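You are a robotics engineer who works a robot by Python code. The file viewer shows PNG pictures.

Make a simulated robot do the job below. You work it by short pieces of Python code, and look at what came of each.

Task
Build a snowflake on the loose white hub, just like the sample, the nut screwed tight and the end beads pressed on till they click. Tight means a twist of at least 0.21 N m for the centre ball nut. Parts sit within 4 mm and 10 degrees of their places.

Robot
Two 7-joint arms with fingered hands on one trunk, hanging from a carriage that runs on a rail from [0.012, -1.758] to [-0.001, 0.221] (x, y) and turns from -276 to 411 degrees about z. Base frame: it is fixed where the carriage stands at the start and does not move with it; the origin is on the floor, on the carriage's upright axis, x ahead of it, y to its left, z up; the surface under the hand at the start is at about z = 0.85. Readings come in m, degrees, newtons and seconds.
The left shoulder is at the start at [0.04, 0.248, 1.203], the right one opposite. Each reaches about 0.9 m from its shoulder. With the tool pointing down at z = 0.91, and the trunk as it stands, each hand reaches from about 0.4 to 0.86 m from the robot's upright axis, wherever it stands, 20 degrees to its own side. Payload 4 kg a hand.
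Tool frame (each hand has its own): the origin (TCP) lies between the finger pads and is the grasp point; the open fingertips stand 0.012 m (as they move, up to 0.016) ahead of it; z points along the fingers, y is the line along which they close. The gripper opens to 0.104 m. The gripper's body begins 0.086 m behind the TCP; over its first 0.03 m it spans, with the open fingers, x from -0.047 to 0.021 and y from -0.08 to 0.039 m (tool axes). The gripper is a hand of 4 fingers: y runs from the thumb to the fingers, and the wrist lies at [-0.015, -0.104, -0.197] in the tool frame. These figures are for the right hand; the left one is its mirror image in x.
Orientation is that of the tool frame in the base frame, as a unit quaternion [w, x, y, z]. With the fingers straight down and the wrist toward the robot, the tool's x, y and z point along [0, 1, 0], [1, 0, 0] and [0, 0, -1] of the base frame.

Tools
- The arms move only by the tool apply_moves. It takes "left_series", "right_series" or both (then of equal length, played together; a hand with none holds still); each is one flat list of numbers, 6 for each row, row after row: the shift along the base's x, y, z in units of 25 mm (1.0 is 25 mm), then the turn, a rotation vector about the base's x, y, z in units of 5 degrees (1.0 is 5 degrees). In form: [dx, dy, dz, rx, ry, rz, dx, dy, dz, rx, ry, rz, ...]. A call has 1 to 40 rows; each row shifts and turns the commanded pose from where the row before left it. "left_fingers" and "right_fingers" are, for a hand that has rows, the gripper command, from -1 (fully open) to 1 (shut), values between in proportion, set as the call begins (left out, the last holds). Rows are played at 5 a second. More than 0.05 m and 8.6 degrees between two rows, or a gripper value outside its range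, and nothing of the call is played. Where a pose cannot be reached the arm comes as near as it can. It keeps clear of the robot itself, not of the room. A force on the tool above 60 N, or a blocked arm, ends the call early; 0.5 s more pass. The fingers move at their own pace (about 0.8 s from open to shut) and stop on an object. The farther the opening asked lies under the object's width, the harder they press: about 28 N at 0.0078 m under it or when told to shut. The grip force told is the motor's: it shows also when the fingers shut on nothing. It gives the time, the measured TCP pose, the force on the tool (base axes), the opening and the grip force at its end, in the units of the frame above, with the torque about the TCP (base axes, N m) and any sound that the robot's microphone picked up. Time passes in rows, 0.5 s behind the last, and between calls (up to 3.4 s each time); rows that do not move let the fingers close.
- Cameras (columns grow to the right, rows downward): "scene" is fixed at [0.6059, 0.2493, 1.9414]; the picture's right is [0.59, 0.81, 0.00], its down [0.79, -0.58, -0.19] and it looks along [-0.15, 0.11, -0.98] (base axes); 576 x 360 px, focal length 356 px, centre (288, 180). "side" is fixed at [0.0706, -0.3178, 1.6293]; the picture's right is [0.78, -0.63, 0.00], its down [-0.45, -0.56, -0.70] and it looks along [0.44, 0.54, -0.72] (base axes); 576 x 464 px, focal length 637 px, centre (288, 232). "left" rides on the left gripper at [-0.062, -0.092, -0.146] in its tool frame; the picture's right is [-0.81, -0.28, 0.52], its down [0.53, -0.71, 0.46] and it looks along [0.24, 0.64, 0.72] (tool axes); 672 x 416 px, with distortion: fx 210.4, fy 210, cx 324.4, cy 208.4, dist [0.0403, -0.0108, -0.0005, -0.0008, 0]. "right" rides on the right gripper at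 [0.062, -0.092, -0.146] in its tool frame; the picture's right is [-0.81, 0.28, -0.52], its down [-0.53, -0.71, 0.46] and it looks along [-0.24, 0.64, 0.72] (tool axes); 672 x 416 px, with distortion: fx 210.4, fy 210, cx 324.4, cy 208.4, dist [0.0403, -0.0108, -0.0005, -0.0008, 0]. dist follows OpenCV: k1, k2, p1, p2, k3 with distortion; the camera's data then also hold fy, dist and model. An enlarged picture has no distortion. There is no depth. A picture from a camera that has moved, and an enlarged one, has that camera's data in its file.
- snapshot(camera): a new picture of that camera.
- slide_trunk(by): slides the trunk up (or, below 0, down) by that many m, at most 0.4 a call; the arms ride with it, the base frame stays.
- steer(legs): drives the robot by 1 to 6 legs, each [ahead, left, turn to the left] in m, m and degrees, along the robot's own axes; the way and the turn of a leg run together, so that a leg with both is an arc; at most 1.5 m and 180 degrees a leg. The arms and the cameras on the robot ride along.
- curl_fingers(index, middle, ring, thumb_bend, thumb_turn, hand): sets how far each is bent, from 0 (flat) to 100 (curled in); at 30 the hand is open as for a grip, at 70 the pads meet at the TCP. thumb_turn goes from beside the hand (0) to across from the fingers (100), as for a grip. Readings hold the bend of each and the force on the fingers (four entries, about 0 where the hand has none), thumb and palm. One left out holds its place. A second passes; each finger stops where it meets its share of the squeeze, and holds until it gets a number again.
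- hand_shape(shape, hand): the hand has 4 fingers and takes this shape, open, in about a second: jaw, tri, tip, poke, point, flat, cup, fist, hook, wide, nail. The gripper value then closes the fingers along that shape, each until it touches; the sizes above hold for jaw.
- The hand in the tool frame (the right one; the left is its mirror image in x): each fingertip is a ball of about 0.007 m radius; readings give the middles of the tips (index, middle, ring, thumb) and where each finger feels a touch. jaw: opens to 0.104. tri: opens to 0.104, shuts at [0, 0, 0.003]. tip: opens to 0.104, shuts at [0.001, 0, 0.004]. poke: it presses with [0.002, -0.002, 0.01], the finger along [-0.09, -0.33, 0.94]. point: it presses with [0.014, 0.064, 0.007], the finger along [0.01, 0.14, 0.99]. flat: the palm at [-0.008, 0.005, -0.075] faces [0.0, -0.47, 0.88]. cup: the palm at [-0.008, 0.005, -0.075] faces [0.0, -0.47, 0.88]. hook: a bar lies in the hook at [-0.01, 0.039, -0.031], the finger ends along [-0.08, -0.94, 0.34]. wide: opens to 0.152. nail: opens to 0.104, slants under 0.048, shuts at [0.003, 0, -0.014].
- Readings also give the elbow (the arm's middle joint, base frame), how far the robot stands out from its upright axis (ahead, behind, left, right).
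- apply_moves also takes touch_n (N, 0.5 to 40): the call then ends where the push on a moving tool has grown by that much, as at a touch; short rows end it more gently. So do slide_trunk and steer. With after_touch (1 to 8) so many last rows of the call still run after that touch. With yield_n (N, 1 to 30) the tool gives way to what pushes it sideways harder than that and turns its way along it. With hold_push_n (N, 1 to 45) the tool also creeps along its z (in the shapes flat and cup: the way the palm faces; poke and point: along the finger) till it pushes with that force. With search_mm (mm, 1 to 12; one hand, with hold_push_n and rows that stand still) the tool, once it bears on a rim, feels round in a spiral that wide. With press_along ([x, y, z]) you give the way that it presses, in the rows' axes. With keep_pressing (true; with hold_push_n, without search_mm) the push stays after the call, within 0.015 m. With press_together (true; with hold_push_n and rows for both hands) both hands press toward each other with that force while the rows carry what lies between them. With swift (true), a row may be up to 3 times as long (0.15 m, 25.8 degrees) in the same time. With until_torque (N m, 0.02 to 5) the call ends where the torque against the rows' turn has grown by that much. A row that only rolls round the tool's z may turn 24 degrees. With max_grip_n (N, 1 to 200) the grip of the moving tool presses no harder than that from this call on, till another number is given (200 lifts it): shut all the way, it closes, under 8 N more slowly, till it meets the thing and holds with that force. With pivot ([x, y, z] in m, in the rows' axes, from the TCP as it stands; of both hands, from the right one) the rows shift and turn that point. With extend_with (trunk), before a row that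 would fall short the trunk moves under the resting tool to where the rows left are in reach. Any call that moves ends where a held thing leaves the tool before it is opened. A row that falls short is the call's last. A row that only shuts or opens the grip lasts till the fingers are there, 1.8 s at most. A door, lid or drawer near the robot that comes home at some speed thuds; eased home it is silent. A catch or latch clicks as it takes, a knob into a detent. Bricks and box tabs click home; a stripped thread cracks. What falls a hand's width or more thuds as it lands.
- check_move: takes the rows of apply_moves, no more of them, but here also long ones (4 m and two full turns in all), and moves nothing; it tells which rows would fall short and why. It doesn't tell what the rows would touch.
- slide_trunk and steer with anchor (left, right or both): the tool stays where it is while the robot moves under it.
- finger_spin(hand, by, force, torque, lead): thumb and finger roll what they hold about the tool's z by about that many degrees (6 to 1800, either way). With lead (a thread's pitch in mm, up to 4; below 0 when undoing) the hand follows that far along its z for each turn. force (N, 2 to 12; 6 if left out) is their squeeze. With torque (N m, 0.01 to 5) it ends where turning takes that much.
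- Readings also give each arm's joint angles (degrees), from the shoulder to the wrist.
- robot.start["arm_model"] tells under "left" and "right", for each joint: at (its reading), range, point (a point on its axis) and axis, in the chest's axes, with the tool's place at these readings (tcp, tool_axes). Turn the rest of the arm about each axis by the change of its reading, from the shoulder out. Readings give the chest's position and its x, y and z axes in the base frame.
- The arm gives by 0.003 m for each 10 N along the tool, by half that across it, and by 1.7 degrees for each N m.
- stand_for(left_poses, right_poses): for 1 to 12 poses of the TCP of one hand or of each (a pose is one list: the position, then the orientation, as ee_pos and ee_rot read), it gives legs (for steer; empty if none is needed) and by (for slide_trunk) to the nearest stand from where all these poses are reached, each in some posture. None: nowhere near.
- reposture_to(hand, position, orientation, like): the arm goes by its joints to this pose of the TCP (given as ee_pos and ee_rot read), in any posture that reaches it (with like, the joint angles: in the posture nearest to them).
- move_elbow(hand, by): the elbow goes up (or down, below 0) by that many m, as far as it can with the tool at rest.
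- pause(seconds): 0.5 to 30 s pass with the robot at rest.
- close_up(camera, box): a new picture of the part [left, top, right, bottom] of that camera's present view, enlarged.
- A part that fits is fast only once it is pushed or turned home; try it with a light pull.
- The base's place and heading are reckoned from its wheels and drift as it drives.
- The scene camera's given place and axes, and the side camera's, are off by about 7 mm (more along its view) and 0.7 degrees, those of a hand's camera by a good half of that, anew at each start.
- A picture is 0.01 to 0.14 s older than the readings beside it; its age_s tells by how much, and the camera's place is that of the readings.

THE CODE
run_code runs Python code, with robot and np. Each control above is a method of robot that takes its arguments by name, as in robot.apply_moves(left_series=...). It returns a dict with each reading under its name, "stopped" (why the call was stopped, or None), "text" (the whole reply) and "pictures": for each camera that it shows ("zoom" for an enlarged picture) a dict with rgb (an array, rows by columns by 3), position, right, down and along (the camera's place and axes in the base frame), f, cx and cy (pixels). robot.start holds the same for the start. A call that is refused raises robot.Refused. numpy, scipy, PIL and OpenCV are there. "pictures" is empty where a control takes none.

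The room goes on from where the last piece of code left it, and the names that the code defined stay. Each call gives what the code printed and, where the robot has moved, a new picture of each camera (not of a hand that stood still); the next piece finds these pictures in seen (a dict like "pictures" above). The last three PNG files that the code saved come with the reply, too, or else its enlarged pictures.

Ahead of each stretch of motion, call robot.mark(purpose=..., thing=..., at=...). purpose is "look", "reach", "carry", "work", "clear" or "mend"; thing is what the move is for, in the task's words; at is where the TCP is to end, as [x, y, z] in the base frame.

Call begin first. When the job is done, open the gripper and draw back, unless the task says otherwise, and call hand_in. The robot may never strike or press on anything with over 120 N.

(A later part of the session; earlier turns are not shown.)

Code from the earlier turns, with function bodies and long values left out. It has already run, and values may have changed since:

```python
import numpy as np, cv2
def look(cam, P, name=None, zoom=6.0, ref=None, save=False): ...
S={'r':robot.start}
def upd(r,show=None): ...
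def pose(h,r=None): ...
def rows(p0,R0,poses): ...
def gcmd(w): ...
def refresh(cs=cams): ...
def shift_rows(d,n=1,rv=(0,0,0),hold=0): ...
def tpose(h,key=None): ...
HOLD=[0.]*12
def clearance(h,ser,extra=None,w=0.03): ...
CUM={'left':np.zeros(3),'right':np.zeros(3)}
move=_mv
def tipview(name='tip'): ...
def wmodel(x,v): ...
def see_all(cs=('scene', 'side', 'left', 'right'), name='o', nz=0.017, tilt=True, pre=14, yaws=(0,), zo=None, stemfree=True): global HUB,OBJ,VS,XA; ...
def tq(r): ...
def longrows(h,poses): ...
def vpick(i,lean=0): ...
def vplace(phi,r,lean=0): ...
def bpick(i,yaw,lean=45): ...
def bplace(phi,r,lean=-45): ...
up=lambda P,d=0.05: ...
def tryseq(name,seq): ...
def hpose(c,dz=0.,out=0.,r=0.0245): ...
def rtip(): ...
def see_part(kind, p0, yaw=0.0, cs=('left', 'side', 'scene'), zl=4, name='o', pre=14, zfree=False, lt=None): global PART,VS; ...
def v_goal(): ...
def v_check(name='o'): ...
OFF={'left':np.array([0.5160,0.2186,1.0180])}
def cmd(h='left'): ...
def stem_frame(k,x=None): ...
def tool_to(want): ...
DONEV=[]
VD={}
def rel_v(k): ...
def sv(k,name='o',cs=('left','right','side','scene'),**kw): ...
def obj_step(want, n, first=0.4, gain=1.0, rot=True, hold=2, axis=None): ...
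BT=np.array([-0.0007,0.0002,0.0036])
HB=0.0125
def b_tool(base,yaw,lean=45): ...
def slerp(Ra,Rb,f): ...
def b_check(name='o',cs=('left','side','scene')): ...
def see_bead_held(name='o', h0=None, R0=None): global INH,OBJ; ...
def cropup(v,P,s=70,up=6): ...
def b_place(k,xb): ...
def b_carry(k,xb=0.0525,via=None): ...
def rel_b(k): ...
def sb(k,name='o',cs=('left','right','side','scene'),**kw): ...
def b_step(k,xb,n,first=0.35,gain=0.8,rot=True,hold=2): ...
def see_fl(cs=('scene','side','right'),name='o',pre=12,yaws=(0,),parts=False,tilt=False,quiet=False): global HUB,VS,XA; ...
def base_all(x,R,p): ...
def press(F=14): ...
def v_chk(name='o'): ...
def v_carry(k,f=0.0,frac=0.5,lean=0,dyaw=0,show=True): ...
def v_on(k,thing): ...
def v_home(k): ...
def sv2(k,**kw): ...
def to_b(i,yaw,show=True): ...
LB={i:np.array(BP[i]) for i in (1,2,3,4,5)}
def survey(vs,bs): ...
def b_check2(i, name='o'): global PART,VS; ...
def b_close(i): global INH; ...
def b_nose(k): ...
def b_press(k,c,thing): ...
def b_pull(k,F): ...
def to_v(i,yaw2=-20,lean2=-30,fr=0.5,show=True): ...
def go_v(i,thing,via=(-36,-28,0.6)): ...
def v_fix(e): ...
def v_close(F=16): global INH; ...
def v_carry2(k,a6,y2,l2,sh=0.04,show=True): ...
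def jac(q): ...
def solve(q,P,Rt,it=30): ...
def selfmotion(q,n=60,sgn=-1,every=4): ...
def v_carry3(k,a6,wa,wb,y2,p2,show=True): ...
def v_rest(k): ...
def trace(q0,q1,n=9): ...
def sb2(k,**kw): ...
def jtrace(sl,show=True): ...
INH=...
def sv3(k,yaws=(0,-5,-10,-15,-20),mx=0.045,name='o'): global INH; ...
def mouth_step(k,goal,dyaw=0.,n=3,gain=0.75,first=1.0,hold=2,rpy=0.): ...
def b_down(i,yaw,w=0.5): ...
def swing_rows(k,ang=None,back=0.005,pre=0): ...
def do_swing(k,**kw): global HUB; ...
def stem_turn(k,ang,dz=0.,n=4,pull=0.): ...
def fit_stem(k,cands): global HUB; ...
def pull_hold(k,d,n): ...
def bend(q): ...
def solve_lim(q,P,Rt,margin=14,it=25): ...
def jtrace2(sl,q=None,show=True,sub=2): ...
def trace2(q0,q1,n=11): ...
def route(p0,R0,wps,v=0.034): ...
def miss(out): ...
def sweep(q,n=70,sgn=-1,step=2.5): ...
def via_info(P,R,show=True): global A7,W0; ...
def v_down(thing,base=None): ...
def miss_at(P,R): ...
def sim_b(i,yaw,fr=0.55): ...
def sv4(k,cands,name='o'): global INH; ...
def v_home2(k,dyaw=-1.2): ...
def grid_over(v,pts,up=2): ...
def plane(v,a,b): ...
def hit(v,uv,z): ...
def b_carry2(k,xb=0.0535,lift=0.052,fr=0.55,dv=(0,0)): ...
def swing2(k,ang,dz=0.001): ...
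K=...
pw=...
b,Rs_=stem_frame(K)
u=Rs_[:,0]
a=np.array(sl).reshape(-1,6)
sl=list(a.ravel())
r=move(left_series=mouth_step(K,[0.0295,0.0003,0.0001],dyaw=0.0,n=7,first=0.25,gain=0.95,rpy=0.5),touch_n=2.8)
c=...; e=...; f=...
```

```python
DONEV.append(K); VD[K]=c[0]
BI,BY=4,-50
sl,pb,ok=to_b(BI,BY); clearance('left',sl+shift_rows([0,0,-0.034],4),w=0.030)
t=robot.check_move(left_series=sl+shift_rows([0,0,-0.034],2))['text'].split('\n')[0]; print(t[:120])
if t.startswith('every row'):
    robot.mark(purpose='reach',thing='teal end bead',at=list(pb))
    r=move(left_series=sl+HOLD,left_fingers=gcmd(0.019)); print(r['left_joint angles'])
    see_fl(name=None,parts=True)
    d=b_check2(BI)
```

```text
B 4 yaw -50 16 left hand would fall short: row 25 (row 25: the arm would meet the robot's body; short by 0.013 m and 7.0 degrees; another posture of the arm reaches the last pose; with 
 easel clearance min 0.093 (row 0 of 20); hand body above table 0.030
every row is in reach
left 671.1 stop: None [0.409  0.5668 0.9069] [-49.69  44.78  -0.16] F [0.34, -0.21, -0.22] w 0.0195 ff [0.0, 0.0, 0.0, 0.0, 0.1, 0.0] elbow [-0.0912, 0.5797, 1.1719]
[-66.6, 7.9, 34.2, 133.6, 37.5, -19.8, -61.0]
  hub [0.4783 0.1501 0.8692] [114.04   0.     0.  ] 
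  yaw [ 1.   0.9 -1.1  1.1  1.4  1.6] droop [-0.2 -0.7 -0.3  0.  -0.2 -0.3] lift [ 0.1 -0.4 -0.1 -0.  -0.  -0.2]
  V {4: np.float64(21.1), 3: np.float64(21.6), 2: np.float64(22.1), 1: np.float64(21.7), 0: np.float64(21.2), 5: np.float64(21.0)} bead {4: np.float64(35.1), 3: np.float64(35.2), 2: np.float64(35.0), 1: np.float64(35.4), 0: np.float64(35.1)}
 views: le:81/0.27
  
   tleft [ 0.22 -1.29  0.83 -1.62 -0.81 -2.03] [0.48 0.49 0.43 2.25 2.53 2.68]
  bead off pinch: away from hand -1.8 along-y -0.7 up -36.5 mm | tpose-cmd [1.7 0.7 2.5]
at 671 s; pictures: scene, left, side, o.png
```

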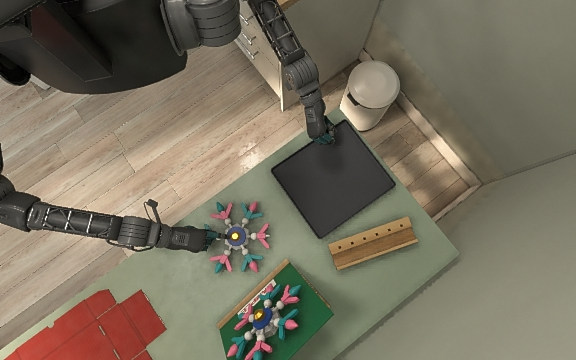

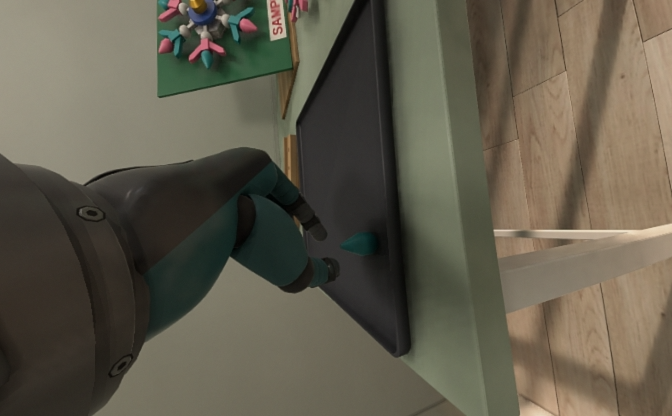

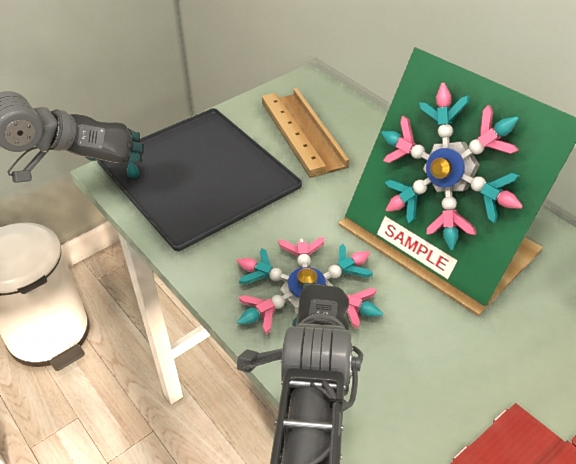

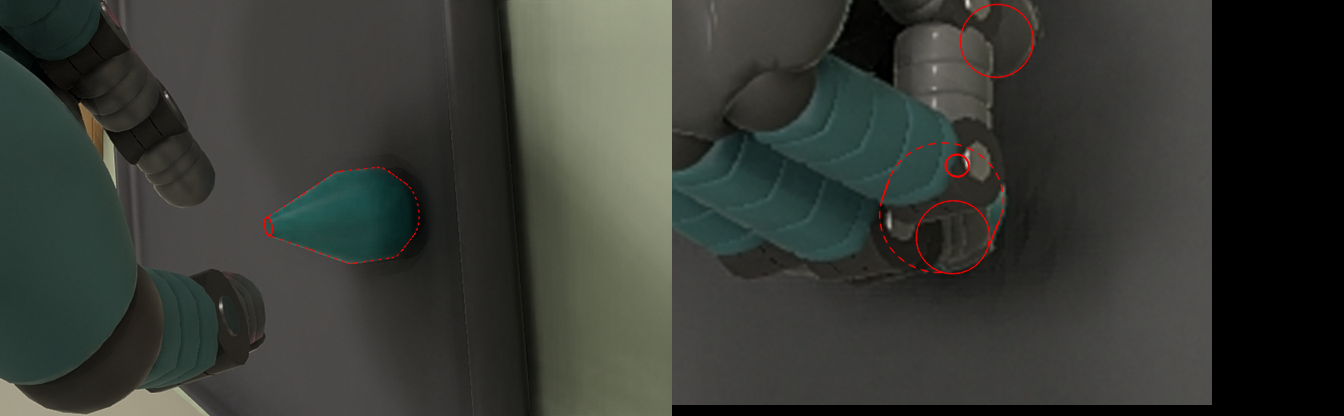

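```python
import inspect
print(BI,BY,K)
d=b_down(BI,BY,0.5)
print(d)
```

```text
4 -50 5
left 674.1 stop: None [0.408  0.5659 0.8741] [-49.69  44.78  -0.16] F [0.05, 0.0, 0.06] w 0.0287 ff [0.0, 0.1, 0.0, 0.1, 0.0, 0.0] elbow [-0.0835, 0.582, 1.1557]
 views: le:47/0.22
  
   tleft [-0.18  0.27  1.94  1.61 -2.7   0.46] [0.49 0.48 0.48 2.61 2.62 2.67]
  bead off pinch: away from hand -1.6 along-y 1.3 up -5.2 mm | tpose-cmd [1.3 2.4 6.4]
(array([-0.0004, -0.002 , -0.0052]), array([ 0.7636,  0.6457, -0.    ]), array([ 0.6457, -0.7636,  0.0025]))
at 675 s; pictures: scene, right, left, side, o.png
```

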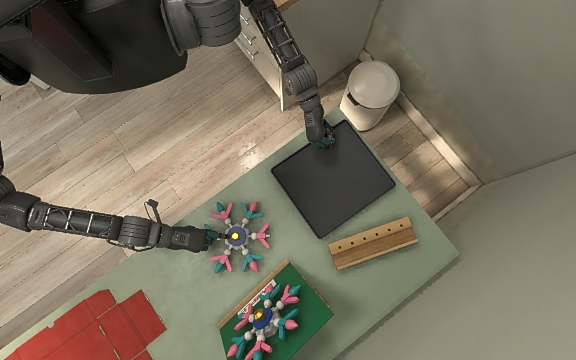

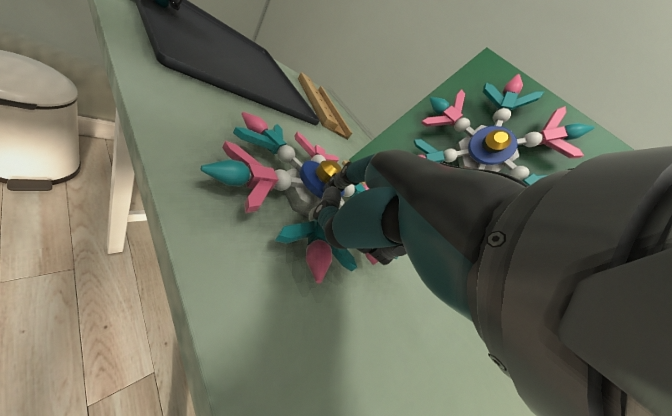

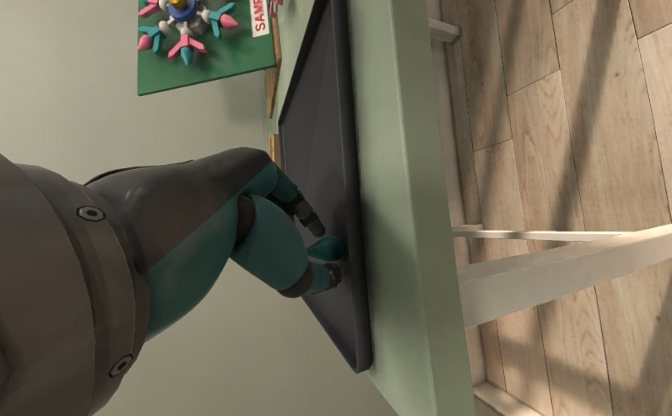

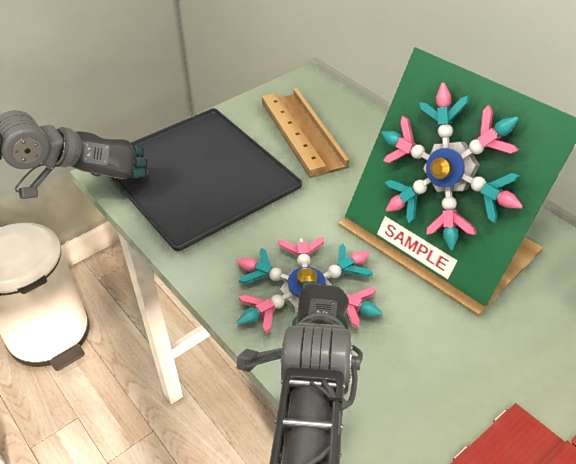

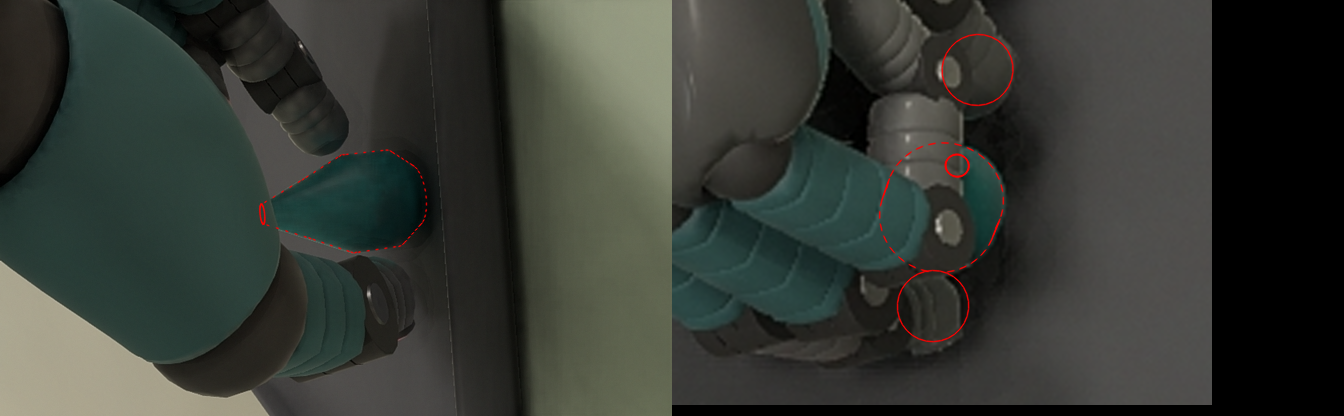

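```python
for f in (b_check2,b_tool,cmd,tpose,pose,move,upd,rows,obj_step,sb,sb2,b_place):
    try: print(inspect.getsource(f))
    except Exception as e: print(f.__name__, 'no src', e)
print(HB, LB, b_tool(LB[BI],BY)[0], cmd(), pose('left')[0], tpose('left')[0], OFF, CUM)
print(S['r']['text'])
```

```text
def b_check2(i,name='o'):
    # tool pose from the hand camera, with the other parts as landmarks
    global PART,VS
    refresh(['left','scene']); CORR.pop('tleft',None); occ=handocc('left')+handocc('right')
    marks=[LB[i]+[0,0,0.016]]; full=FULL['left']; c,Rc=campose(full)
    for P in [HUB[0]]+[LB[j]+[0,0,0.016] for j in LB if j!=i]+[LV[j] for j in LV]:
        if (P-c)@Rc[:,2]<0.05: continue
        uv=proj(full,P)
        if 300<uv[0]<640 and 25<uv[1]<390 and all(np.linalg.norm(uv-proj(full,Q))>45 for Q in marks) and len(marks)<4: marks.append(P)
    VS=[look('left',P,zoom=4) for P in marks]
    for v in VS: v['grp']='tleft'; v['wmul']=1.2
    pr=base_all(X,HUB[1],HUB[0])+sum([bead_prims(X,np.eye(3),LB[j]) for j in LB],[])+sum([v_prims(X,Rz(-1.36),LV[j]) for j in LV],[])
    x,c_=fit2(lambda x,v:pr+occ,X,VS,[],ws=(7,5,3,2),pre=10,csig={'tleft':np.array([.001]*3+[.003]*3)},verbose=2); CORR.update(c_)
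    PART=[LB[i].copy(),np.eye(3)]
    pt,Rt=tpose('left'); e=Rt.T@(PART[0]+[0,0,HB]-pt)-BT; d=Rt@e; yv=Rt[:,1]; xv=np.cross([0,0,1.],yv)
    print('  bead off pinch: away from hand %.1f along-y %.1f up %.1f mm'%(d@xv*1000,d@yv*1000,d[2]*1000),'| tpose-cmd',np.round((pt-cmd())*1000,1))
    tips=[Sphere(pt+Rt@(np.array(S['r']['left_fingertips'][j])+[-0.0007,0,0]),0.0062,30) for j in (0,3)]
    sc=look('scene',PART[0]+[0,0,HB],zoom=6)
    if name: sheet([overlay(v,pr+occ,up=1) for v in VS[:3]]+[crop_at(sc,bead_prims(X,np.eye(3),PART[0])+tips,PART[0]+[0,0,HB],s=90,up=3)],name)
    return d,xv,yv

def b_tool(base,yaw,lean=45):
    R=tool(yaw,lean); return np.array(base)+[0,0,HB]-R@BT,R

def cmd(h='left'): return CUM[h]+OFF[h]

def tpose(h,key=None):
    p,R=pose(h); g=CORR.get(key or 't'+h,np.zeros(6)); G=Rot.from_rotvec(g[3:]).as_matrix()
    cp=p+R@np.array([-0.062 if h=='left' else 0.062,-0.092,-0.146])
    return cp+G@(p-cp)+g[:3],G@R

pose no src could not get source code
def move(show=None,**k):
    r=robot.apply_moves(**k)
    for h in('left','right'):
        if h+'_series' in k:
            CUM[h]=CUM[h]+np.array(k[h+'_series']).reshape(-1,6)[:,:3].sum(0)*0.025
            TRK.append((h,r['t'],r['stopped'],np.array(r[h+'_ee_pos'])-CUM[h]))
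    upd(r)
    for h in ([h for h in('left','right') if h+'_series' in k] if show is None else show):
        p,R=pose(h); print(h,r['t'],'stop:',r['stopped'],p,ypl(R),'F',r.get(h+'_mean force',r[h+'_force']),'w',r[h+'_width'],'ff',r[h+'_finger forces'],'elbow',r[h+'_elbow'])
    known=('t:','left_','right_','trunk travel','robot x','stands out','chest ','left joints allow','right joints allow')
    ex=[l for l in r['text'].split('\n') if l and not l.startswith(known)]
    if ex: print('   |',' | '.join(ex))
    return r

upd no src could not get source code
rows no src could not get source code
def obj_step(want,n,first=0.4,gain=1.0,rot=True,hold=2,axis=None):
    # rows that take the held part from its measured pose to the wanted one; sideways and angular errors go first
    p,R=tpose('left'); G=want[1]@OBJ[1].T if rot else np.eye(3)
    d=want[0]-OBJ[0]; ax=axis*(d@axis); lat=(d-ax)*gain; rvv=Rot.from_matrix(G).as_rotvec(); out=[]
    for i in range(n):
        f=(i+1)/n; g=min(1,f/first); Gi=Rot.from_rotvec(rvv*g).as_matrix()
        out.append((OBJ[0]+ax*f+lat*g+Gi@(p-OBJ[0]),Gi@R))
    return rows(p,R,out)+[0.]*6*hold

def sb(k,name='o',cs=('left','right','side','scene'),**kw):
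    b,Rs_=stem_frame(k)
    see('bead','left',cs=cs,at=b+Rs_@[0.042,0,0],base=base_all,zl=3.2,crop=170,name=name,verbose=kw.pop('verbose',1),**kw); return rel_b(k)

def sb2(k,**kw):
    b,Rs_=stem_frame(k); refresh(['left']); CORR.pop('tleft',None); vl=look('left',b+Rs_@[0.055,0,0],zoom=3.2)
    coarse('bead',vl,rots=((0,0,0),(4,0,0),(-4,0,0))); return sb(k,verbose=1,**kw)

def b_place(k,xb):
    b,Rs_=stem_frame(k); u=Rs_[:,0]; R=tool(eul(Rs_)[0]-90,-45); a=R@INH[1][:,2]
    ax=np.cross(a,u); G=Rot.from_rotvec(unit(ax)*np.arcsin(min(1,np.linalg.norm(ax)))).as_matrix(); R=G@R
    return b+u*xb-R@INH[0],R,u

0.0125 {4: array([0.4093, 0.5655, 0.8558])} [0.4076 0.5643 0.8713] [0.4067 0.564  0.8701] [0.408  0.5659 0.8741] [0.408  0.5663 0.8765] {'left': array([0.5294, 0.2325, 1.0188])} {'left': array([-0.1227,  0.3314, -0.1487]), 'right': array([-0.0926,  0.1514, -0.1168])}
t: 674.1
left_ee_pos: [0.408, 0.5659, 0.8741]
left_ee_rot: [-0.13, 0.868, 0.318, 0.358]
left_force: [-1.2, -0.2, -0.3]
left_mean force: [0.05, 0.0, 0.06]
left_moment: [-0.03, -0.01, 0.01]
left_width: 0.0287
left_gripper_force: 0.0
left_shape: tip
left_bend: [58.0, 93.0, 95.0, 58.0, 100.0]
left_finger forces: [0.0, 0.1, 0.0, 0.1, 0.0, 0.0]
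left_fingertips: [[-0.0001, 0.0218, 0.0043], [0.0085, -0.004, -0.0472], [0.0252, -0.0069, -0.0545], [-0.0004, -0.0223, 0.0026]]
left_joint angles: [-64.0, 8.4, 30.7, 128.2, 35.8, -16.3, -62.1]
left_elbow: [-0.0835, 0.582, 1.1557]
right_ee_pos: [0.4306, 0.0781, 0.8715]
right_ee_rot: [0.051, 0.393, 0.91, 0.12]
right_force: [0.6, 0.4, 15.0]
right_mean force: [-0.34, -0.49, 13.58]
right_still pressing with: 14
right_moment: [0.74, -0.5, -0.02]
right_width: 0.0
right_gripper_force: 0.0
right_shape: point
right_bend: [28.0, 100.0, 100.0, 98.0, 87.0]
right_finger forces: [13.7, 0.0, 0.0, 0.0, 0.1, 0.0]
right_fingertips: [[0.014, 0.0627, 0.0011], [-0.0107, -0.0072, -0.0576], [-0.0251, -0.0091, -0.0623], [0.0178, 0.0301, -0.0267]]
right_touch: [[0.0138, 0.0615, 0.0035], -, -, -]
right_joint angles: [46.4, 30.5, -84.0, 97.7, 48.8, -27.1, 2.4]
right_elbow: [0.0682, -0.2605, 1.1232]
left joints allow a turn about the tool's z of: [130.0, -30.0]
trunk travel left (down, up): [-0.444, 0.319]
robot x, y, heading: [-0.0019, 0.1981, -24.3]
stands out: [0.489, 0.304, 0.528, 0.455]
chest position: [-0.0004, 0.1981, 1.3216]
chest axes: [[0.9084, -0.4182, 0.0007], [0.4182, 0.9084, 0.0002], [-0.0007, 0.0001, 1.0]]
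at 675 s; pictures: none, as the robot has not moved
```

```python
r=move(left_series=shift_rows(np.array([-0.0004,-0.0016,-0.0034]),2,hold=2))
d=b_check2(BI)
```

```text
left 675.6 stop: None [0.4066 0.5623 0.8681] [-49.69  44.78  -0.16] F [-0.03, 0.3, 0.03] w 0.0287 ff [0.0, 0.1, 0.0, 0.0, 0.0, 0.0] elbow [-0.0831, 0.5768, 1.1557]
 views: le:30/0.33
  
   tleft [-0.11 -1.54  1.85  0.29 -2.76 -2.37] [0.75 0.49 0.54 2.87 2.63 2.67]
  bead off pinch: away from hand 3.2 along-y -2.5 up 0.9 mm | tpose-cmd [ 0.4 -2.   3.7]
at 676 s; pictures: scene, left, side, o.png
```

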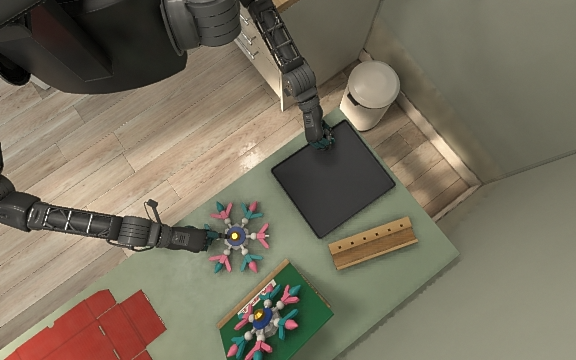

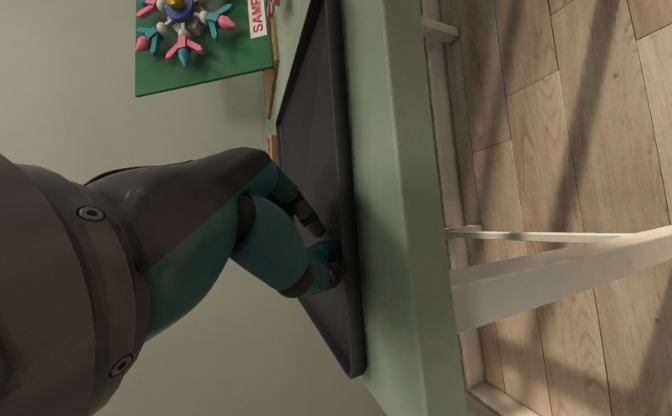

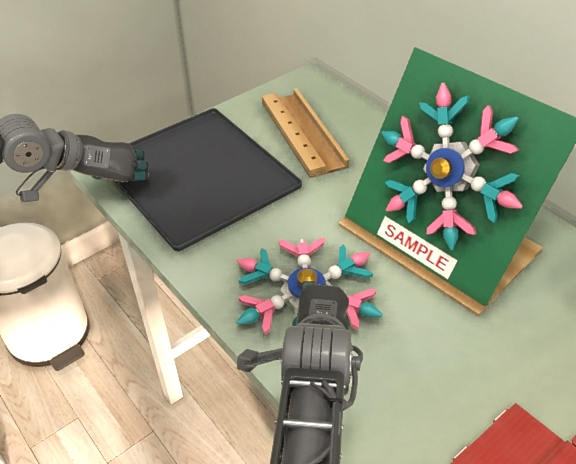

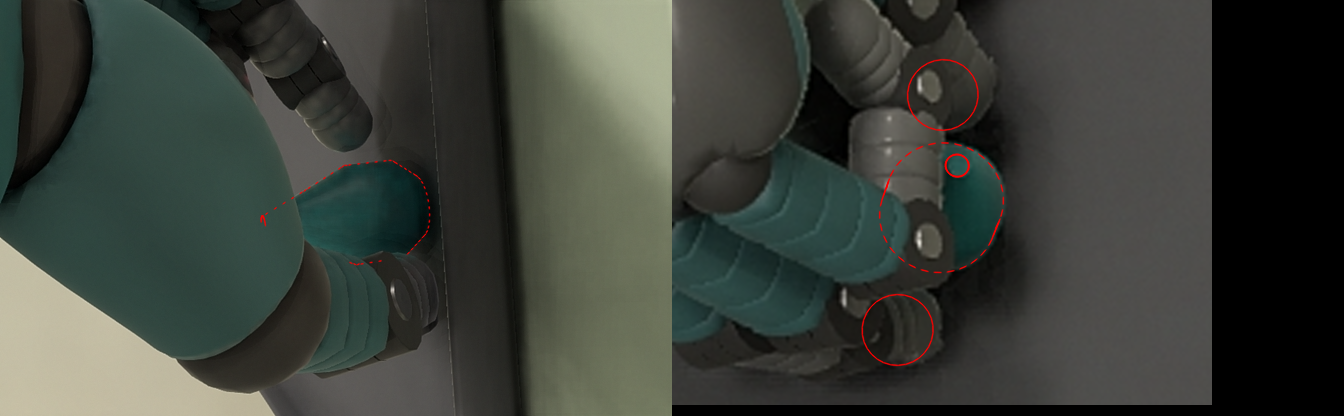

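```python
r=move(left_series=shift_rows(np.array([0.0009,0.0016,0.0012]),1,hold=2))
refresh(['scene','left'])
v=look('scene',LB[BI]+[0,0,HB],zoom=6)
p,R=pose('left'); e=LB[BI]+[0,0,HB]-(p+R@BT); yv=R[:,1]; xv=np.cross([0,0,1.],yv)
print('joint-based: away %.1f y %.1f up %.1f'%(e@xv*1000,e@yv*1000,e[2]*1000))
d=b_check2(BI)
```

```text
left 676.3 stop: None [0.4061 0.5652 0.8694] [-49.69  44.78  -0.16] F [0.24, 0.07, -0.22] w 0.0287 ff [0.0, 0.0, 0.0, 0.0, 0.1, 0.0] elbow [-0.0842, 0.5803, 1.1561]
joint-based: away 0.6 y 1.6 up 1.9
 views: le:48/0.27
  
   tleft [-1.12 -0.87  2.02  0.2  -2.5  -1.09] [0.49 0.48 0.49 2.71 2.62 2.66]
  bead off pinch: away from hand 2.0 along-y 1.4 up -0.5 mm | tpose-cmd [-2.1  0.2  4. ]
at 677 s; pictures: scene, side, o.png
```

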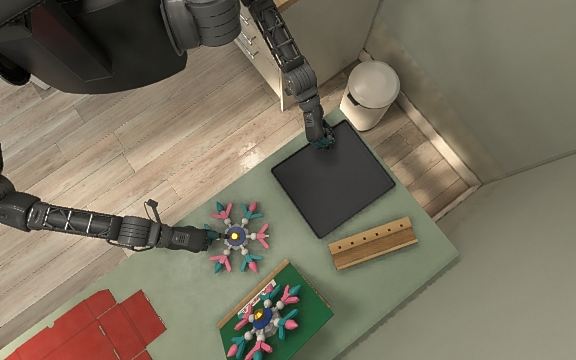

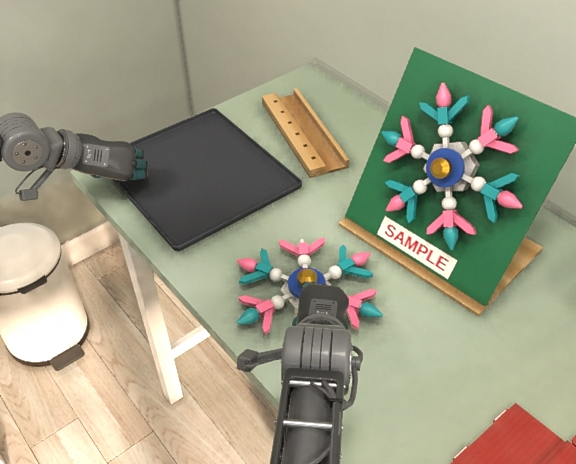

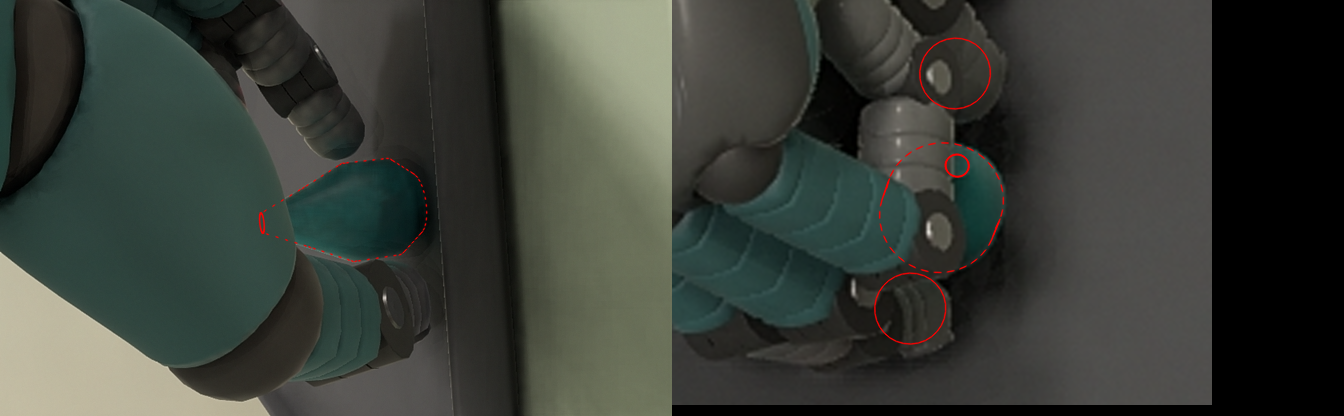

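```python
b_close(BI)
print(S['r']['left_width'],S['r']['left_finger forces'])
```

```text
left 678.2 stop: None [0.406  0.5652 0.8693] [-49.69  44.78  -0.16] F [-0.24, -0.09, -0.01] w 0.0176 ff [6.4, 0.0, 0.0, 0.0, 6.4, 0.1] elbow [-0.0844, 0.5793, 1.1577]
[-0.001   0.0131  0.0036] [-0.0005 -0.017   0.0035] [[0.0001, 0.0093, 0.0042], None, None, [-0.0004, -0.0116, 0.0034]]
0.0176 [6.4, 0.0, 0.0, 0.0, 6.4, 0.1]
at 678 s; pictures: scene, right, left, side, pinch.png
```

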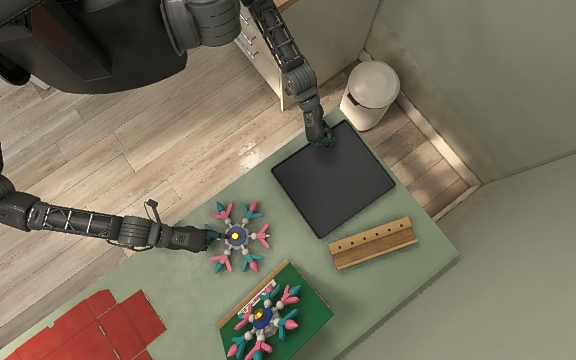

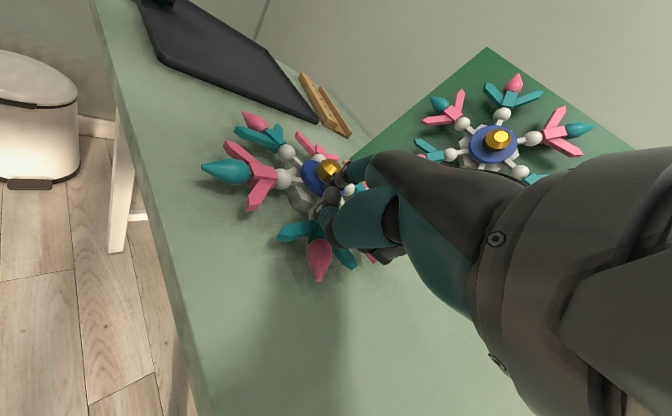

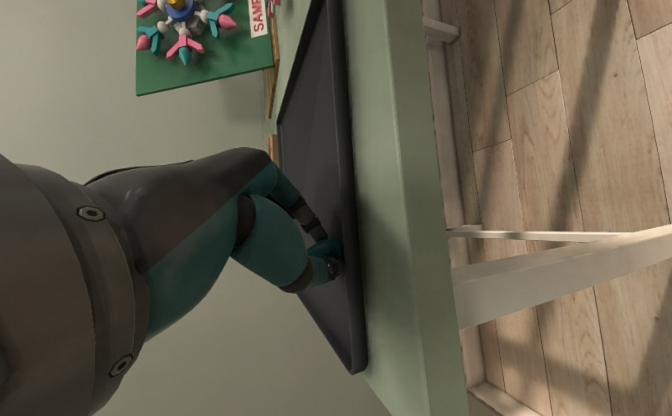

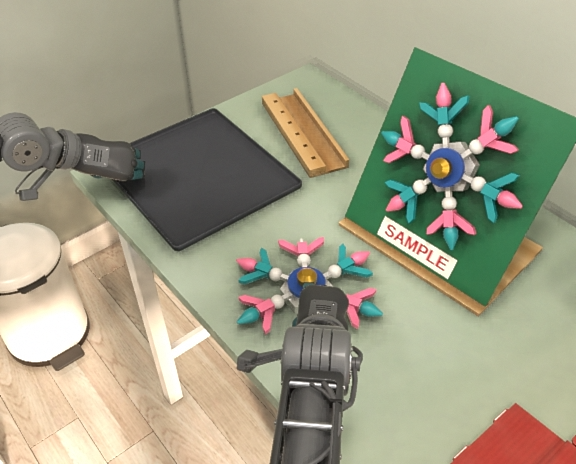

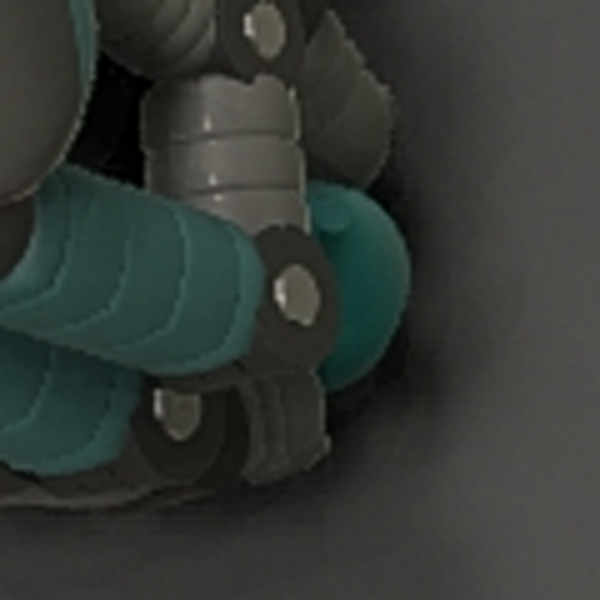

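```python
tc=S['r']['left_touch']; INH[0]=np.array([-0.0106,(tc[0][1]+tc[3][1])/2-0.001,0.0135])
sl,pw,Rw=b_carry2(K,fr=0.55)
```

```text
16 [0.5506 0.2508 0.8751] [-34.28 -44.87  -0.  ]
 easel clearance min 0.041 (row 15 of 16); hand body above table 0.013
every row is in reach
at 678 s; pictures: scene, side
```

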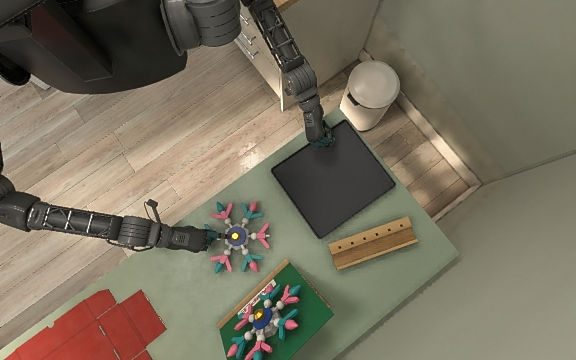

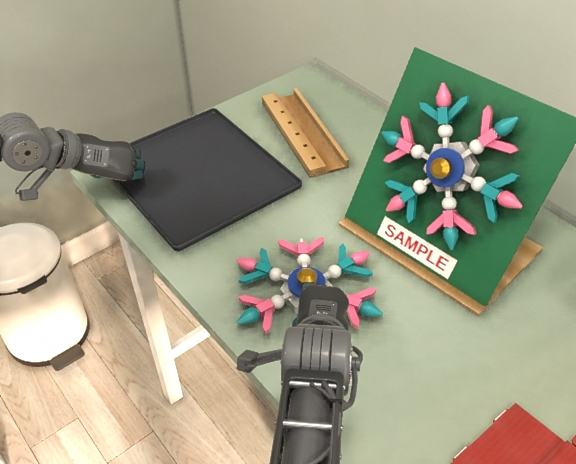

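```python
robot.mark(purpose='carry',thing='teal end bead',at=list(pw))
r=move(left_series=sl+HOLD); del LB[BI]
print(r['left_touch'])
c,a=sb2(K)
```

```text
left 682.3 stop: None [0.5502 0.2517 0.8784] [-35.13 -44.79  -0.61] F [-0.36, -0.01, -0.12] w 0.0177 ff [6.2, 0.0, 0.0, 0.0, 6.2, 0.0] elbow [0.2075, 0.5146, 1.0237]
[[-0.0017, 0.0093, 0.0045], None, None, [-0.0004, -0.0115, 0.0034]]
  coarse [3.16 3.16 3.16] [-0.0101 -0.001   0.0123] [-34.9   45.37 -91.57]
 views: le:772/0.42 ri:410/0.39 si:564/0.39 sc:1089/0.4
  ox=539.72(0.15), oy=238.93(0.15), oz=875.19(0.11), ao1=0.58(1.42), ao2=-0.39(2.08), ao3=0.11(0.26), odep=-0.02(1.14), hx=478.46(0.13), hy=150.69(0.13), ah3=-0.08(0.02)
  search -0.2 mm 0.8 deg (score 4.08 vs mean 2.80); hub [0.4785 0.1507 0.8692] [113.97   0.     0.  ] in tool [-0.0101 -0.001   0.0122]
  bead base [54.   0.1  2.1] axis yaw 0.6 up -0.8 | tpose-cmd [-1.1  0.5  1.6]
at 683 s; pictures: scene, left, side, o.png
```

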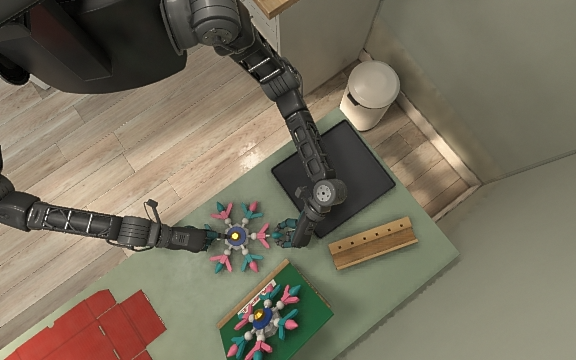

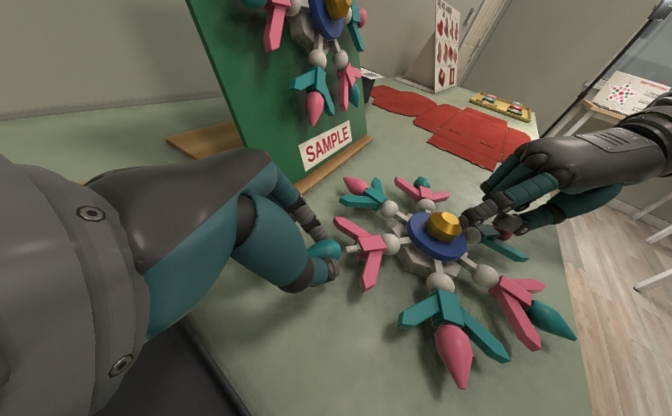

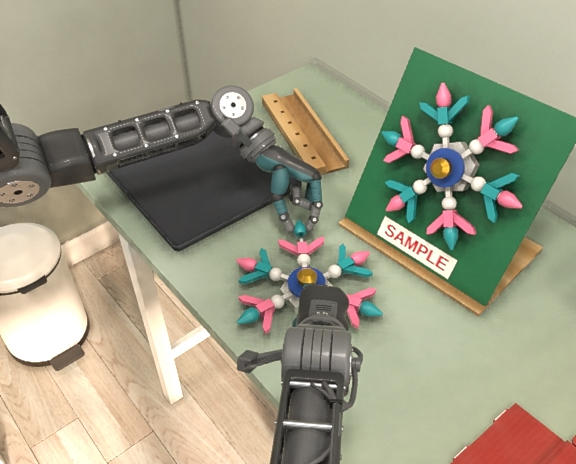

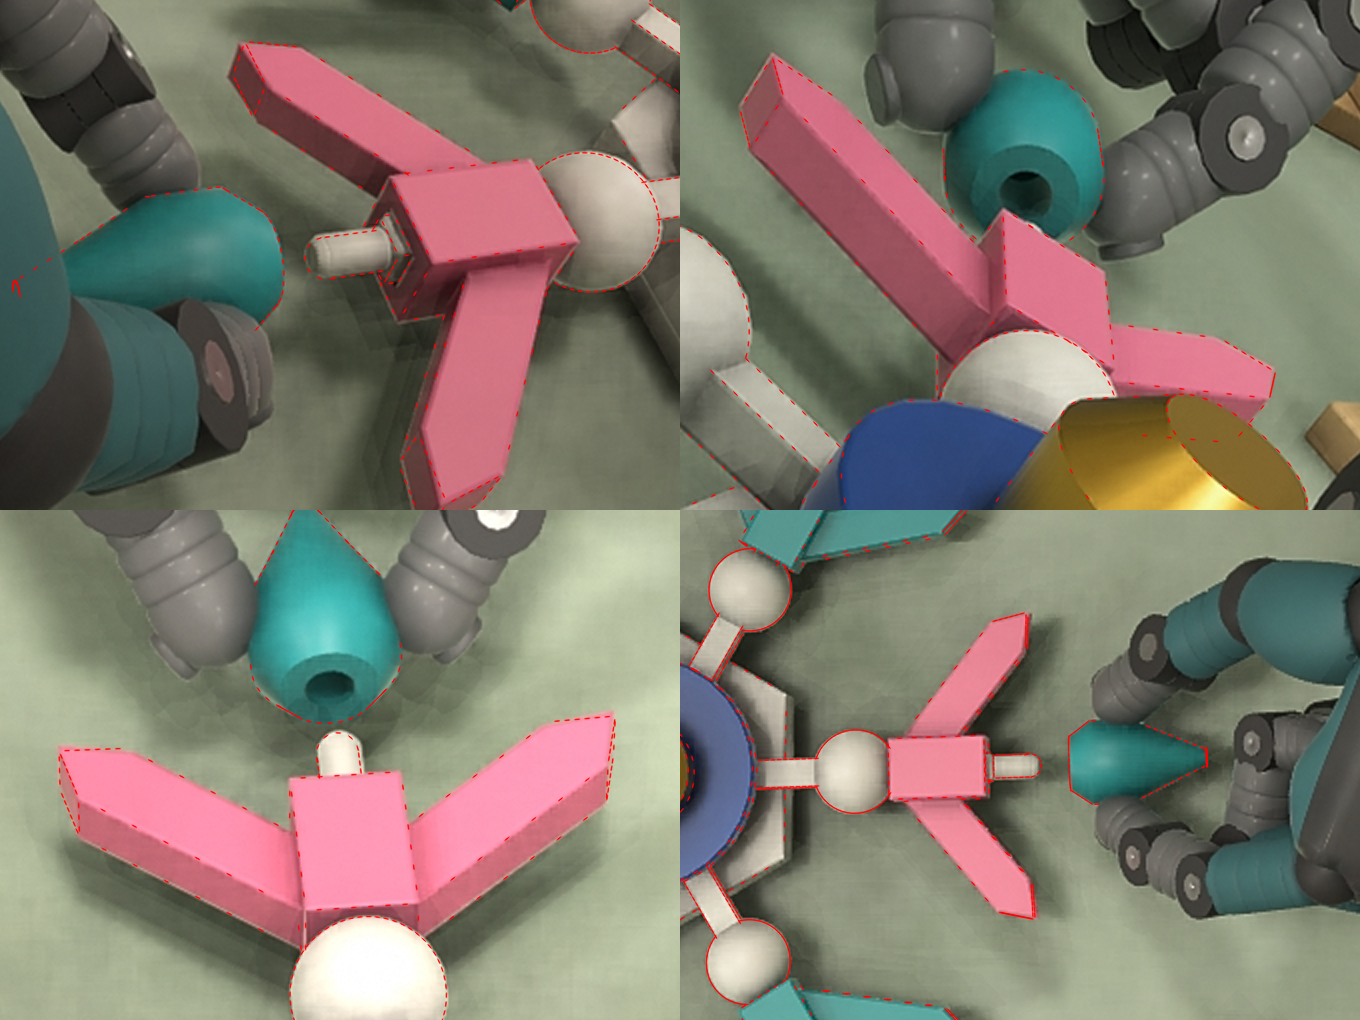

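```python
r=move(left_series=b_step(K,0.0487,3,first=0.9,gain=0.65,rot=False),touch_n=3.0)
if r['stopped']: OFF['left']=pose('left')[0]-CUM['left']
c,a=sb(K,verbose=0)
```

```text
left 683.7 stop: None [0.547  0.2484 0.876 ] [-35.13 -44.79  -0.61] F [0.14, 0.37, 0.54] w 0.0168 ff [5.9, 0.0, 0.1, 0.0, 5.9, 0.1] elbow [0.2042, 0.514, 1.0204]
  search 1.6 mm 0.0 deg (score 4.17 vs mean 2.82); hub [0.4782 0.1501 0.8692] [113.74   0.     0.  ] in tool [-0.0097 -0.      0.014 ]
  bead base [49.2  0.4  0. ] axis yaw 0.9 up -1.4 | tpose-cmd [-1.3  1.6  2.4]
at 684 s; pictures: scene, right, left, side, o.png
```

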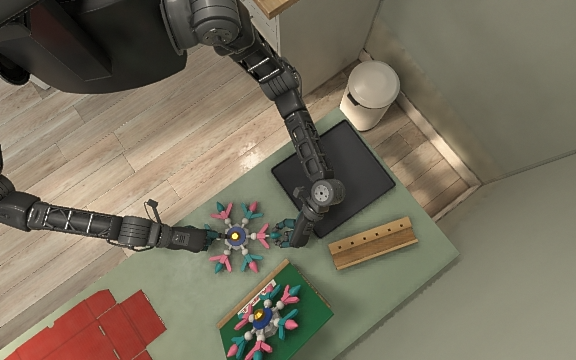

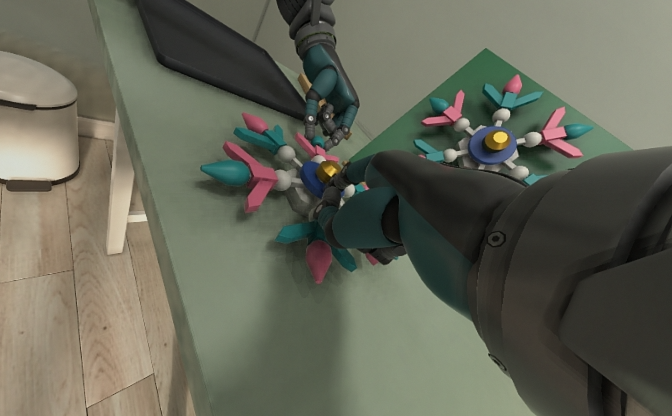

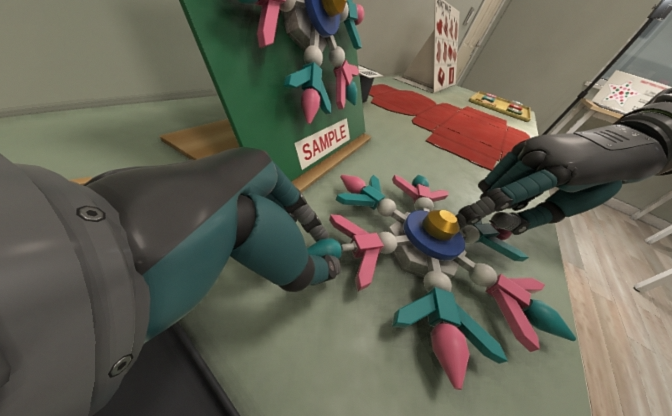

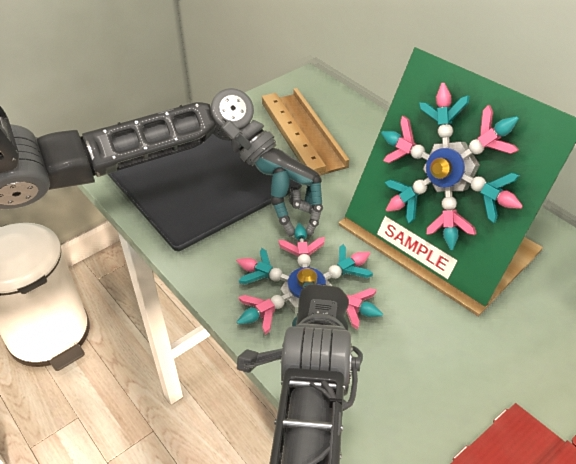

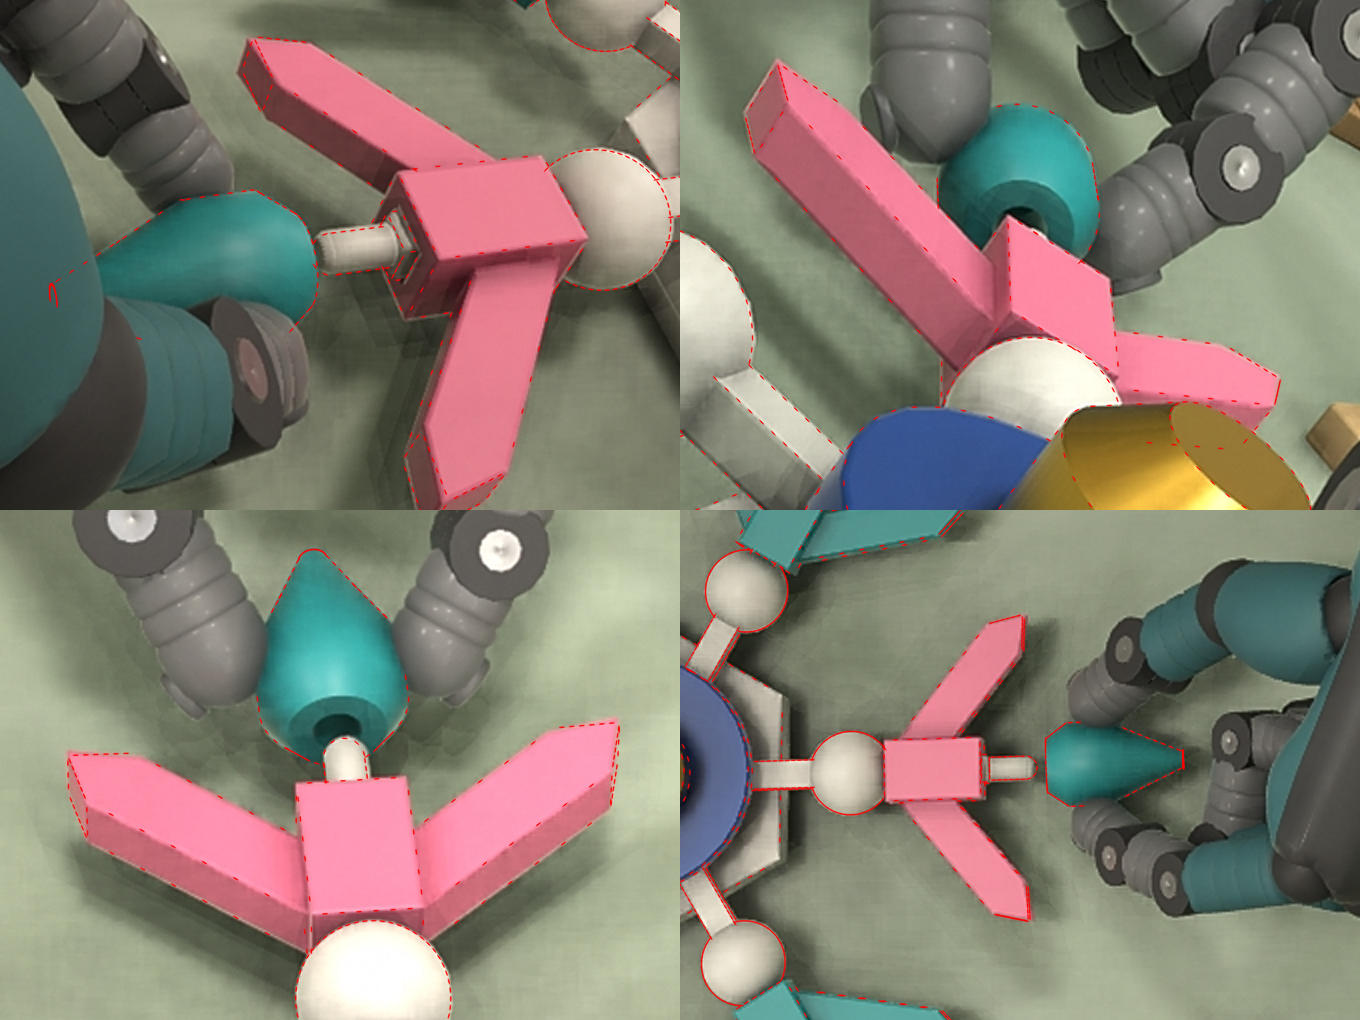

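```python
ok,c=b_nose(K); print(ok,c)
if S['r']['stopped']: OFF['left']=pose('left')[0]-CUM['left']
```

```text
left 686.0 stop: None [0.5447 0.2444 0.8735] [-35.13 -44.79  -0.61] F [0.3, 0.4, 0.08] w 0.0162 ff [6.0, 0.0, 0.0, 0.1, 6.1, 0.0] elbow [0.2021, 0.5124, 1.02]
  search -0.8 mm 0.0 deg (score 3.94 vs mean 2.71); hub [0.4783 0.1501 0.8692] [113.45   0.     0.  ] in tool [-0.0104  0.0014  0.0118]
  bead base [45.4 -0.9 -1. ] axis yaw 1.4 up -3.4 | tpose-cmd [-1.3  1.5 -0.6]
False [ 0.0454 -0.0009 -0.001 ]
at 686 s; pictures: scene, left, side, o.png
```

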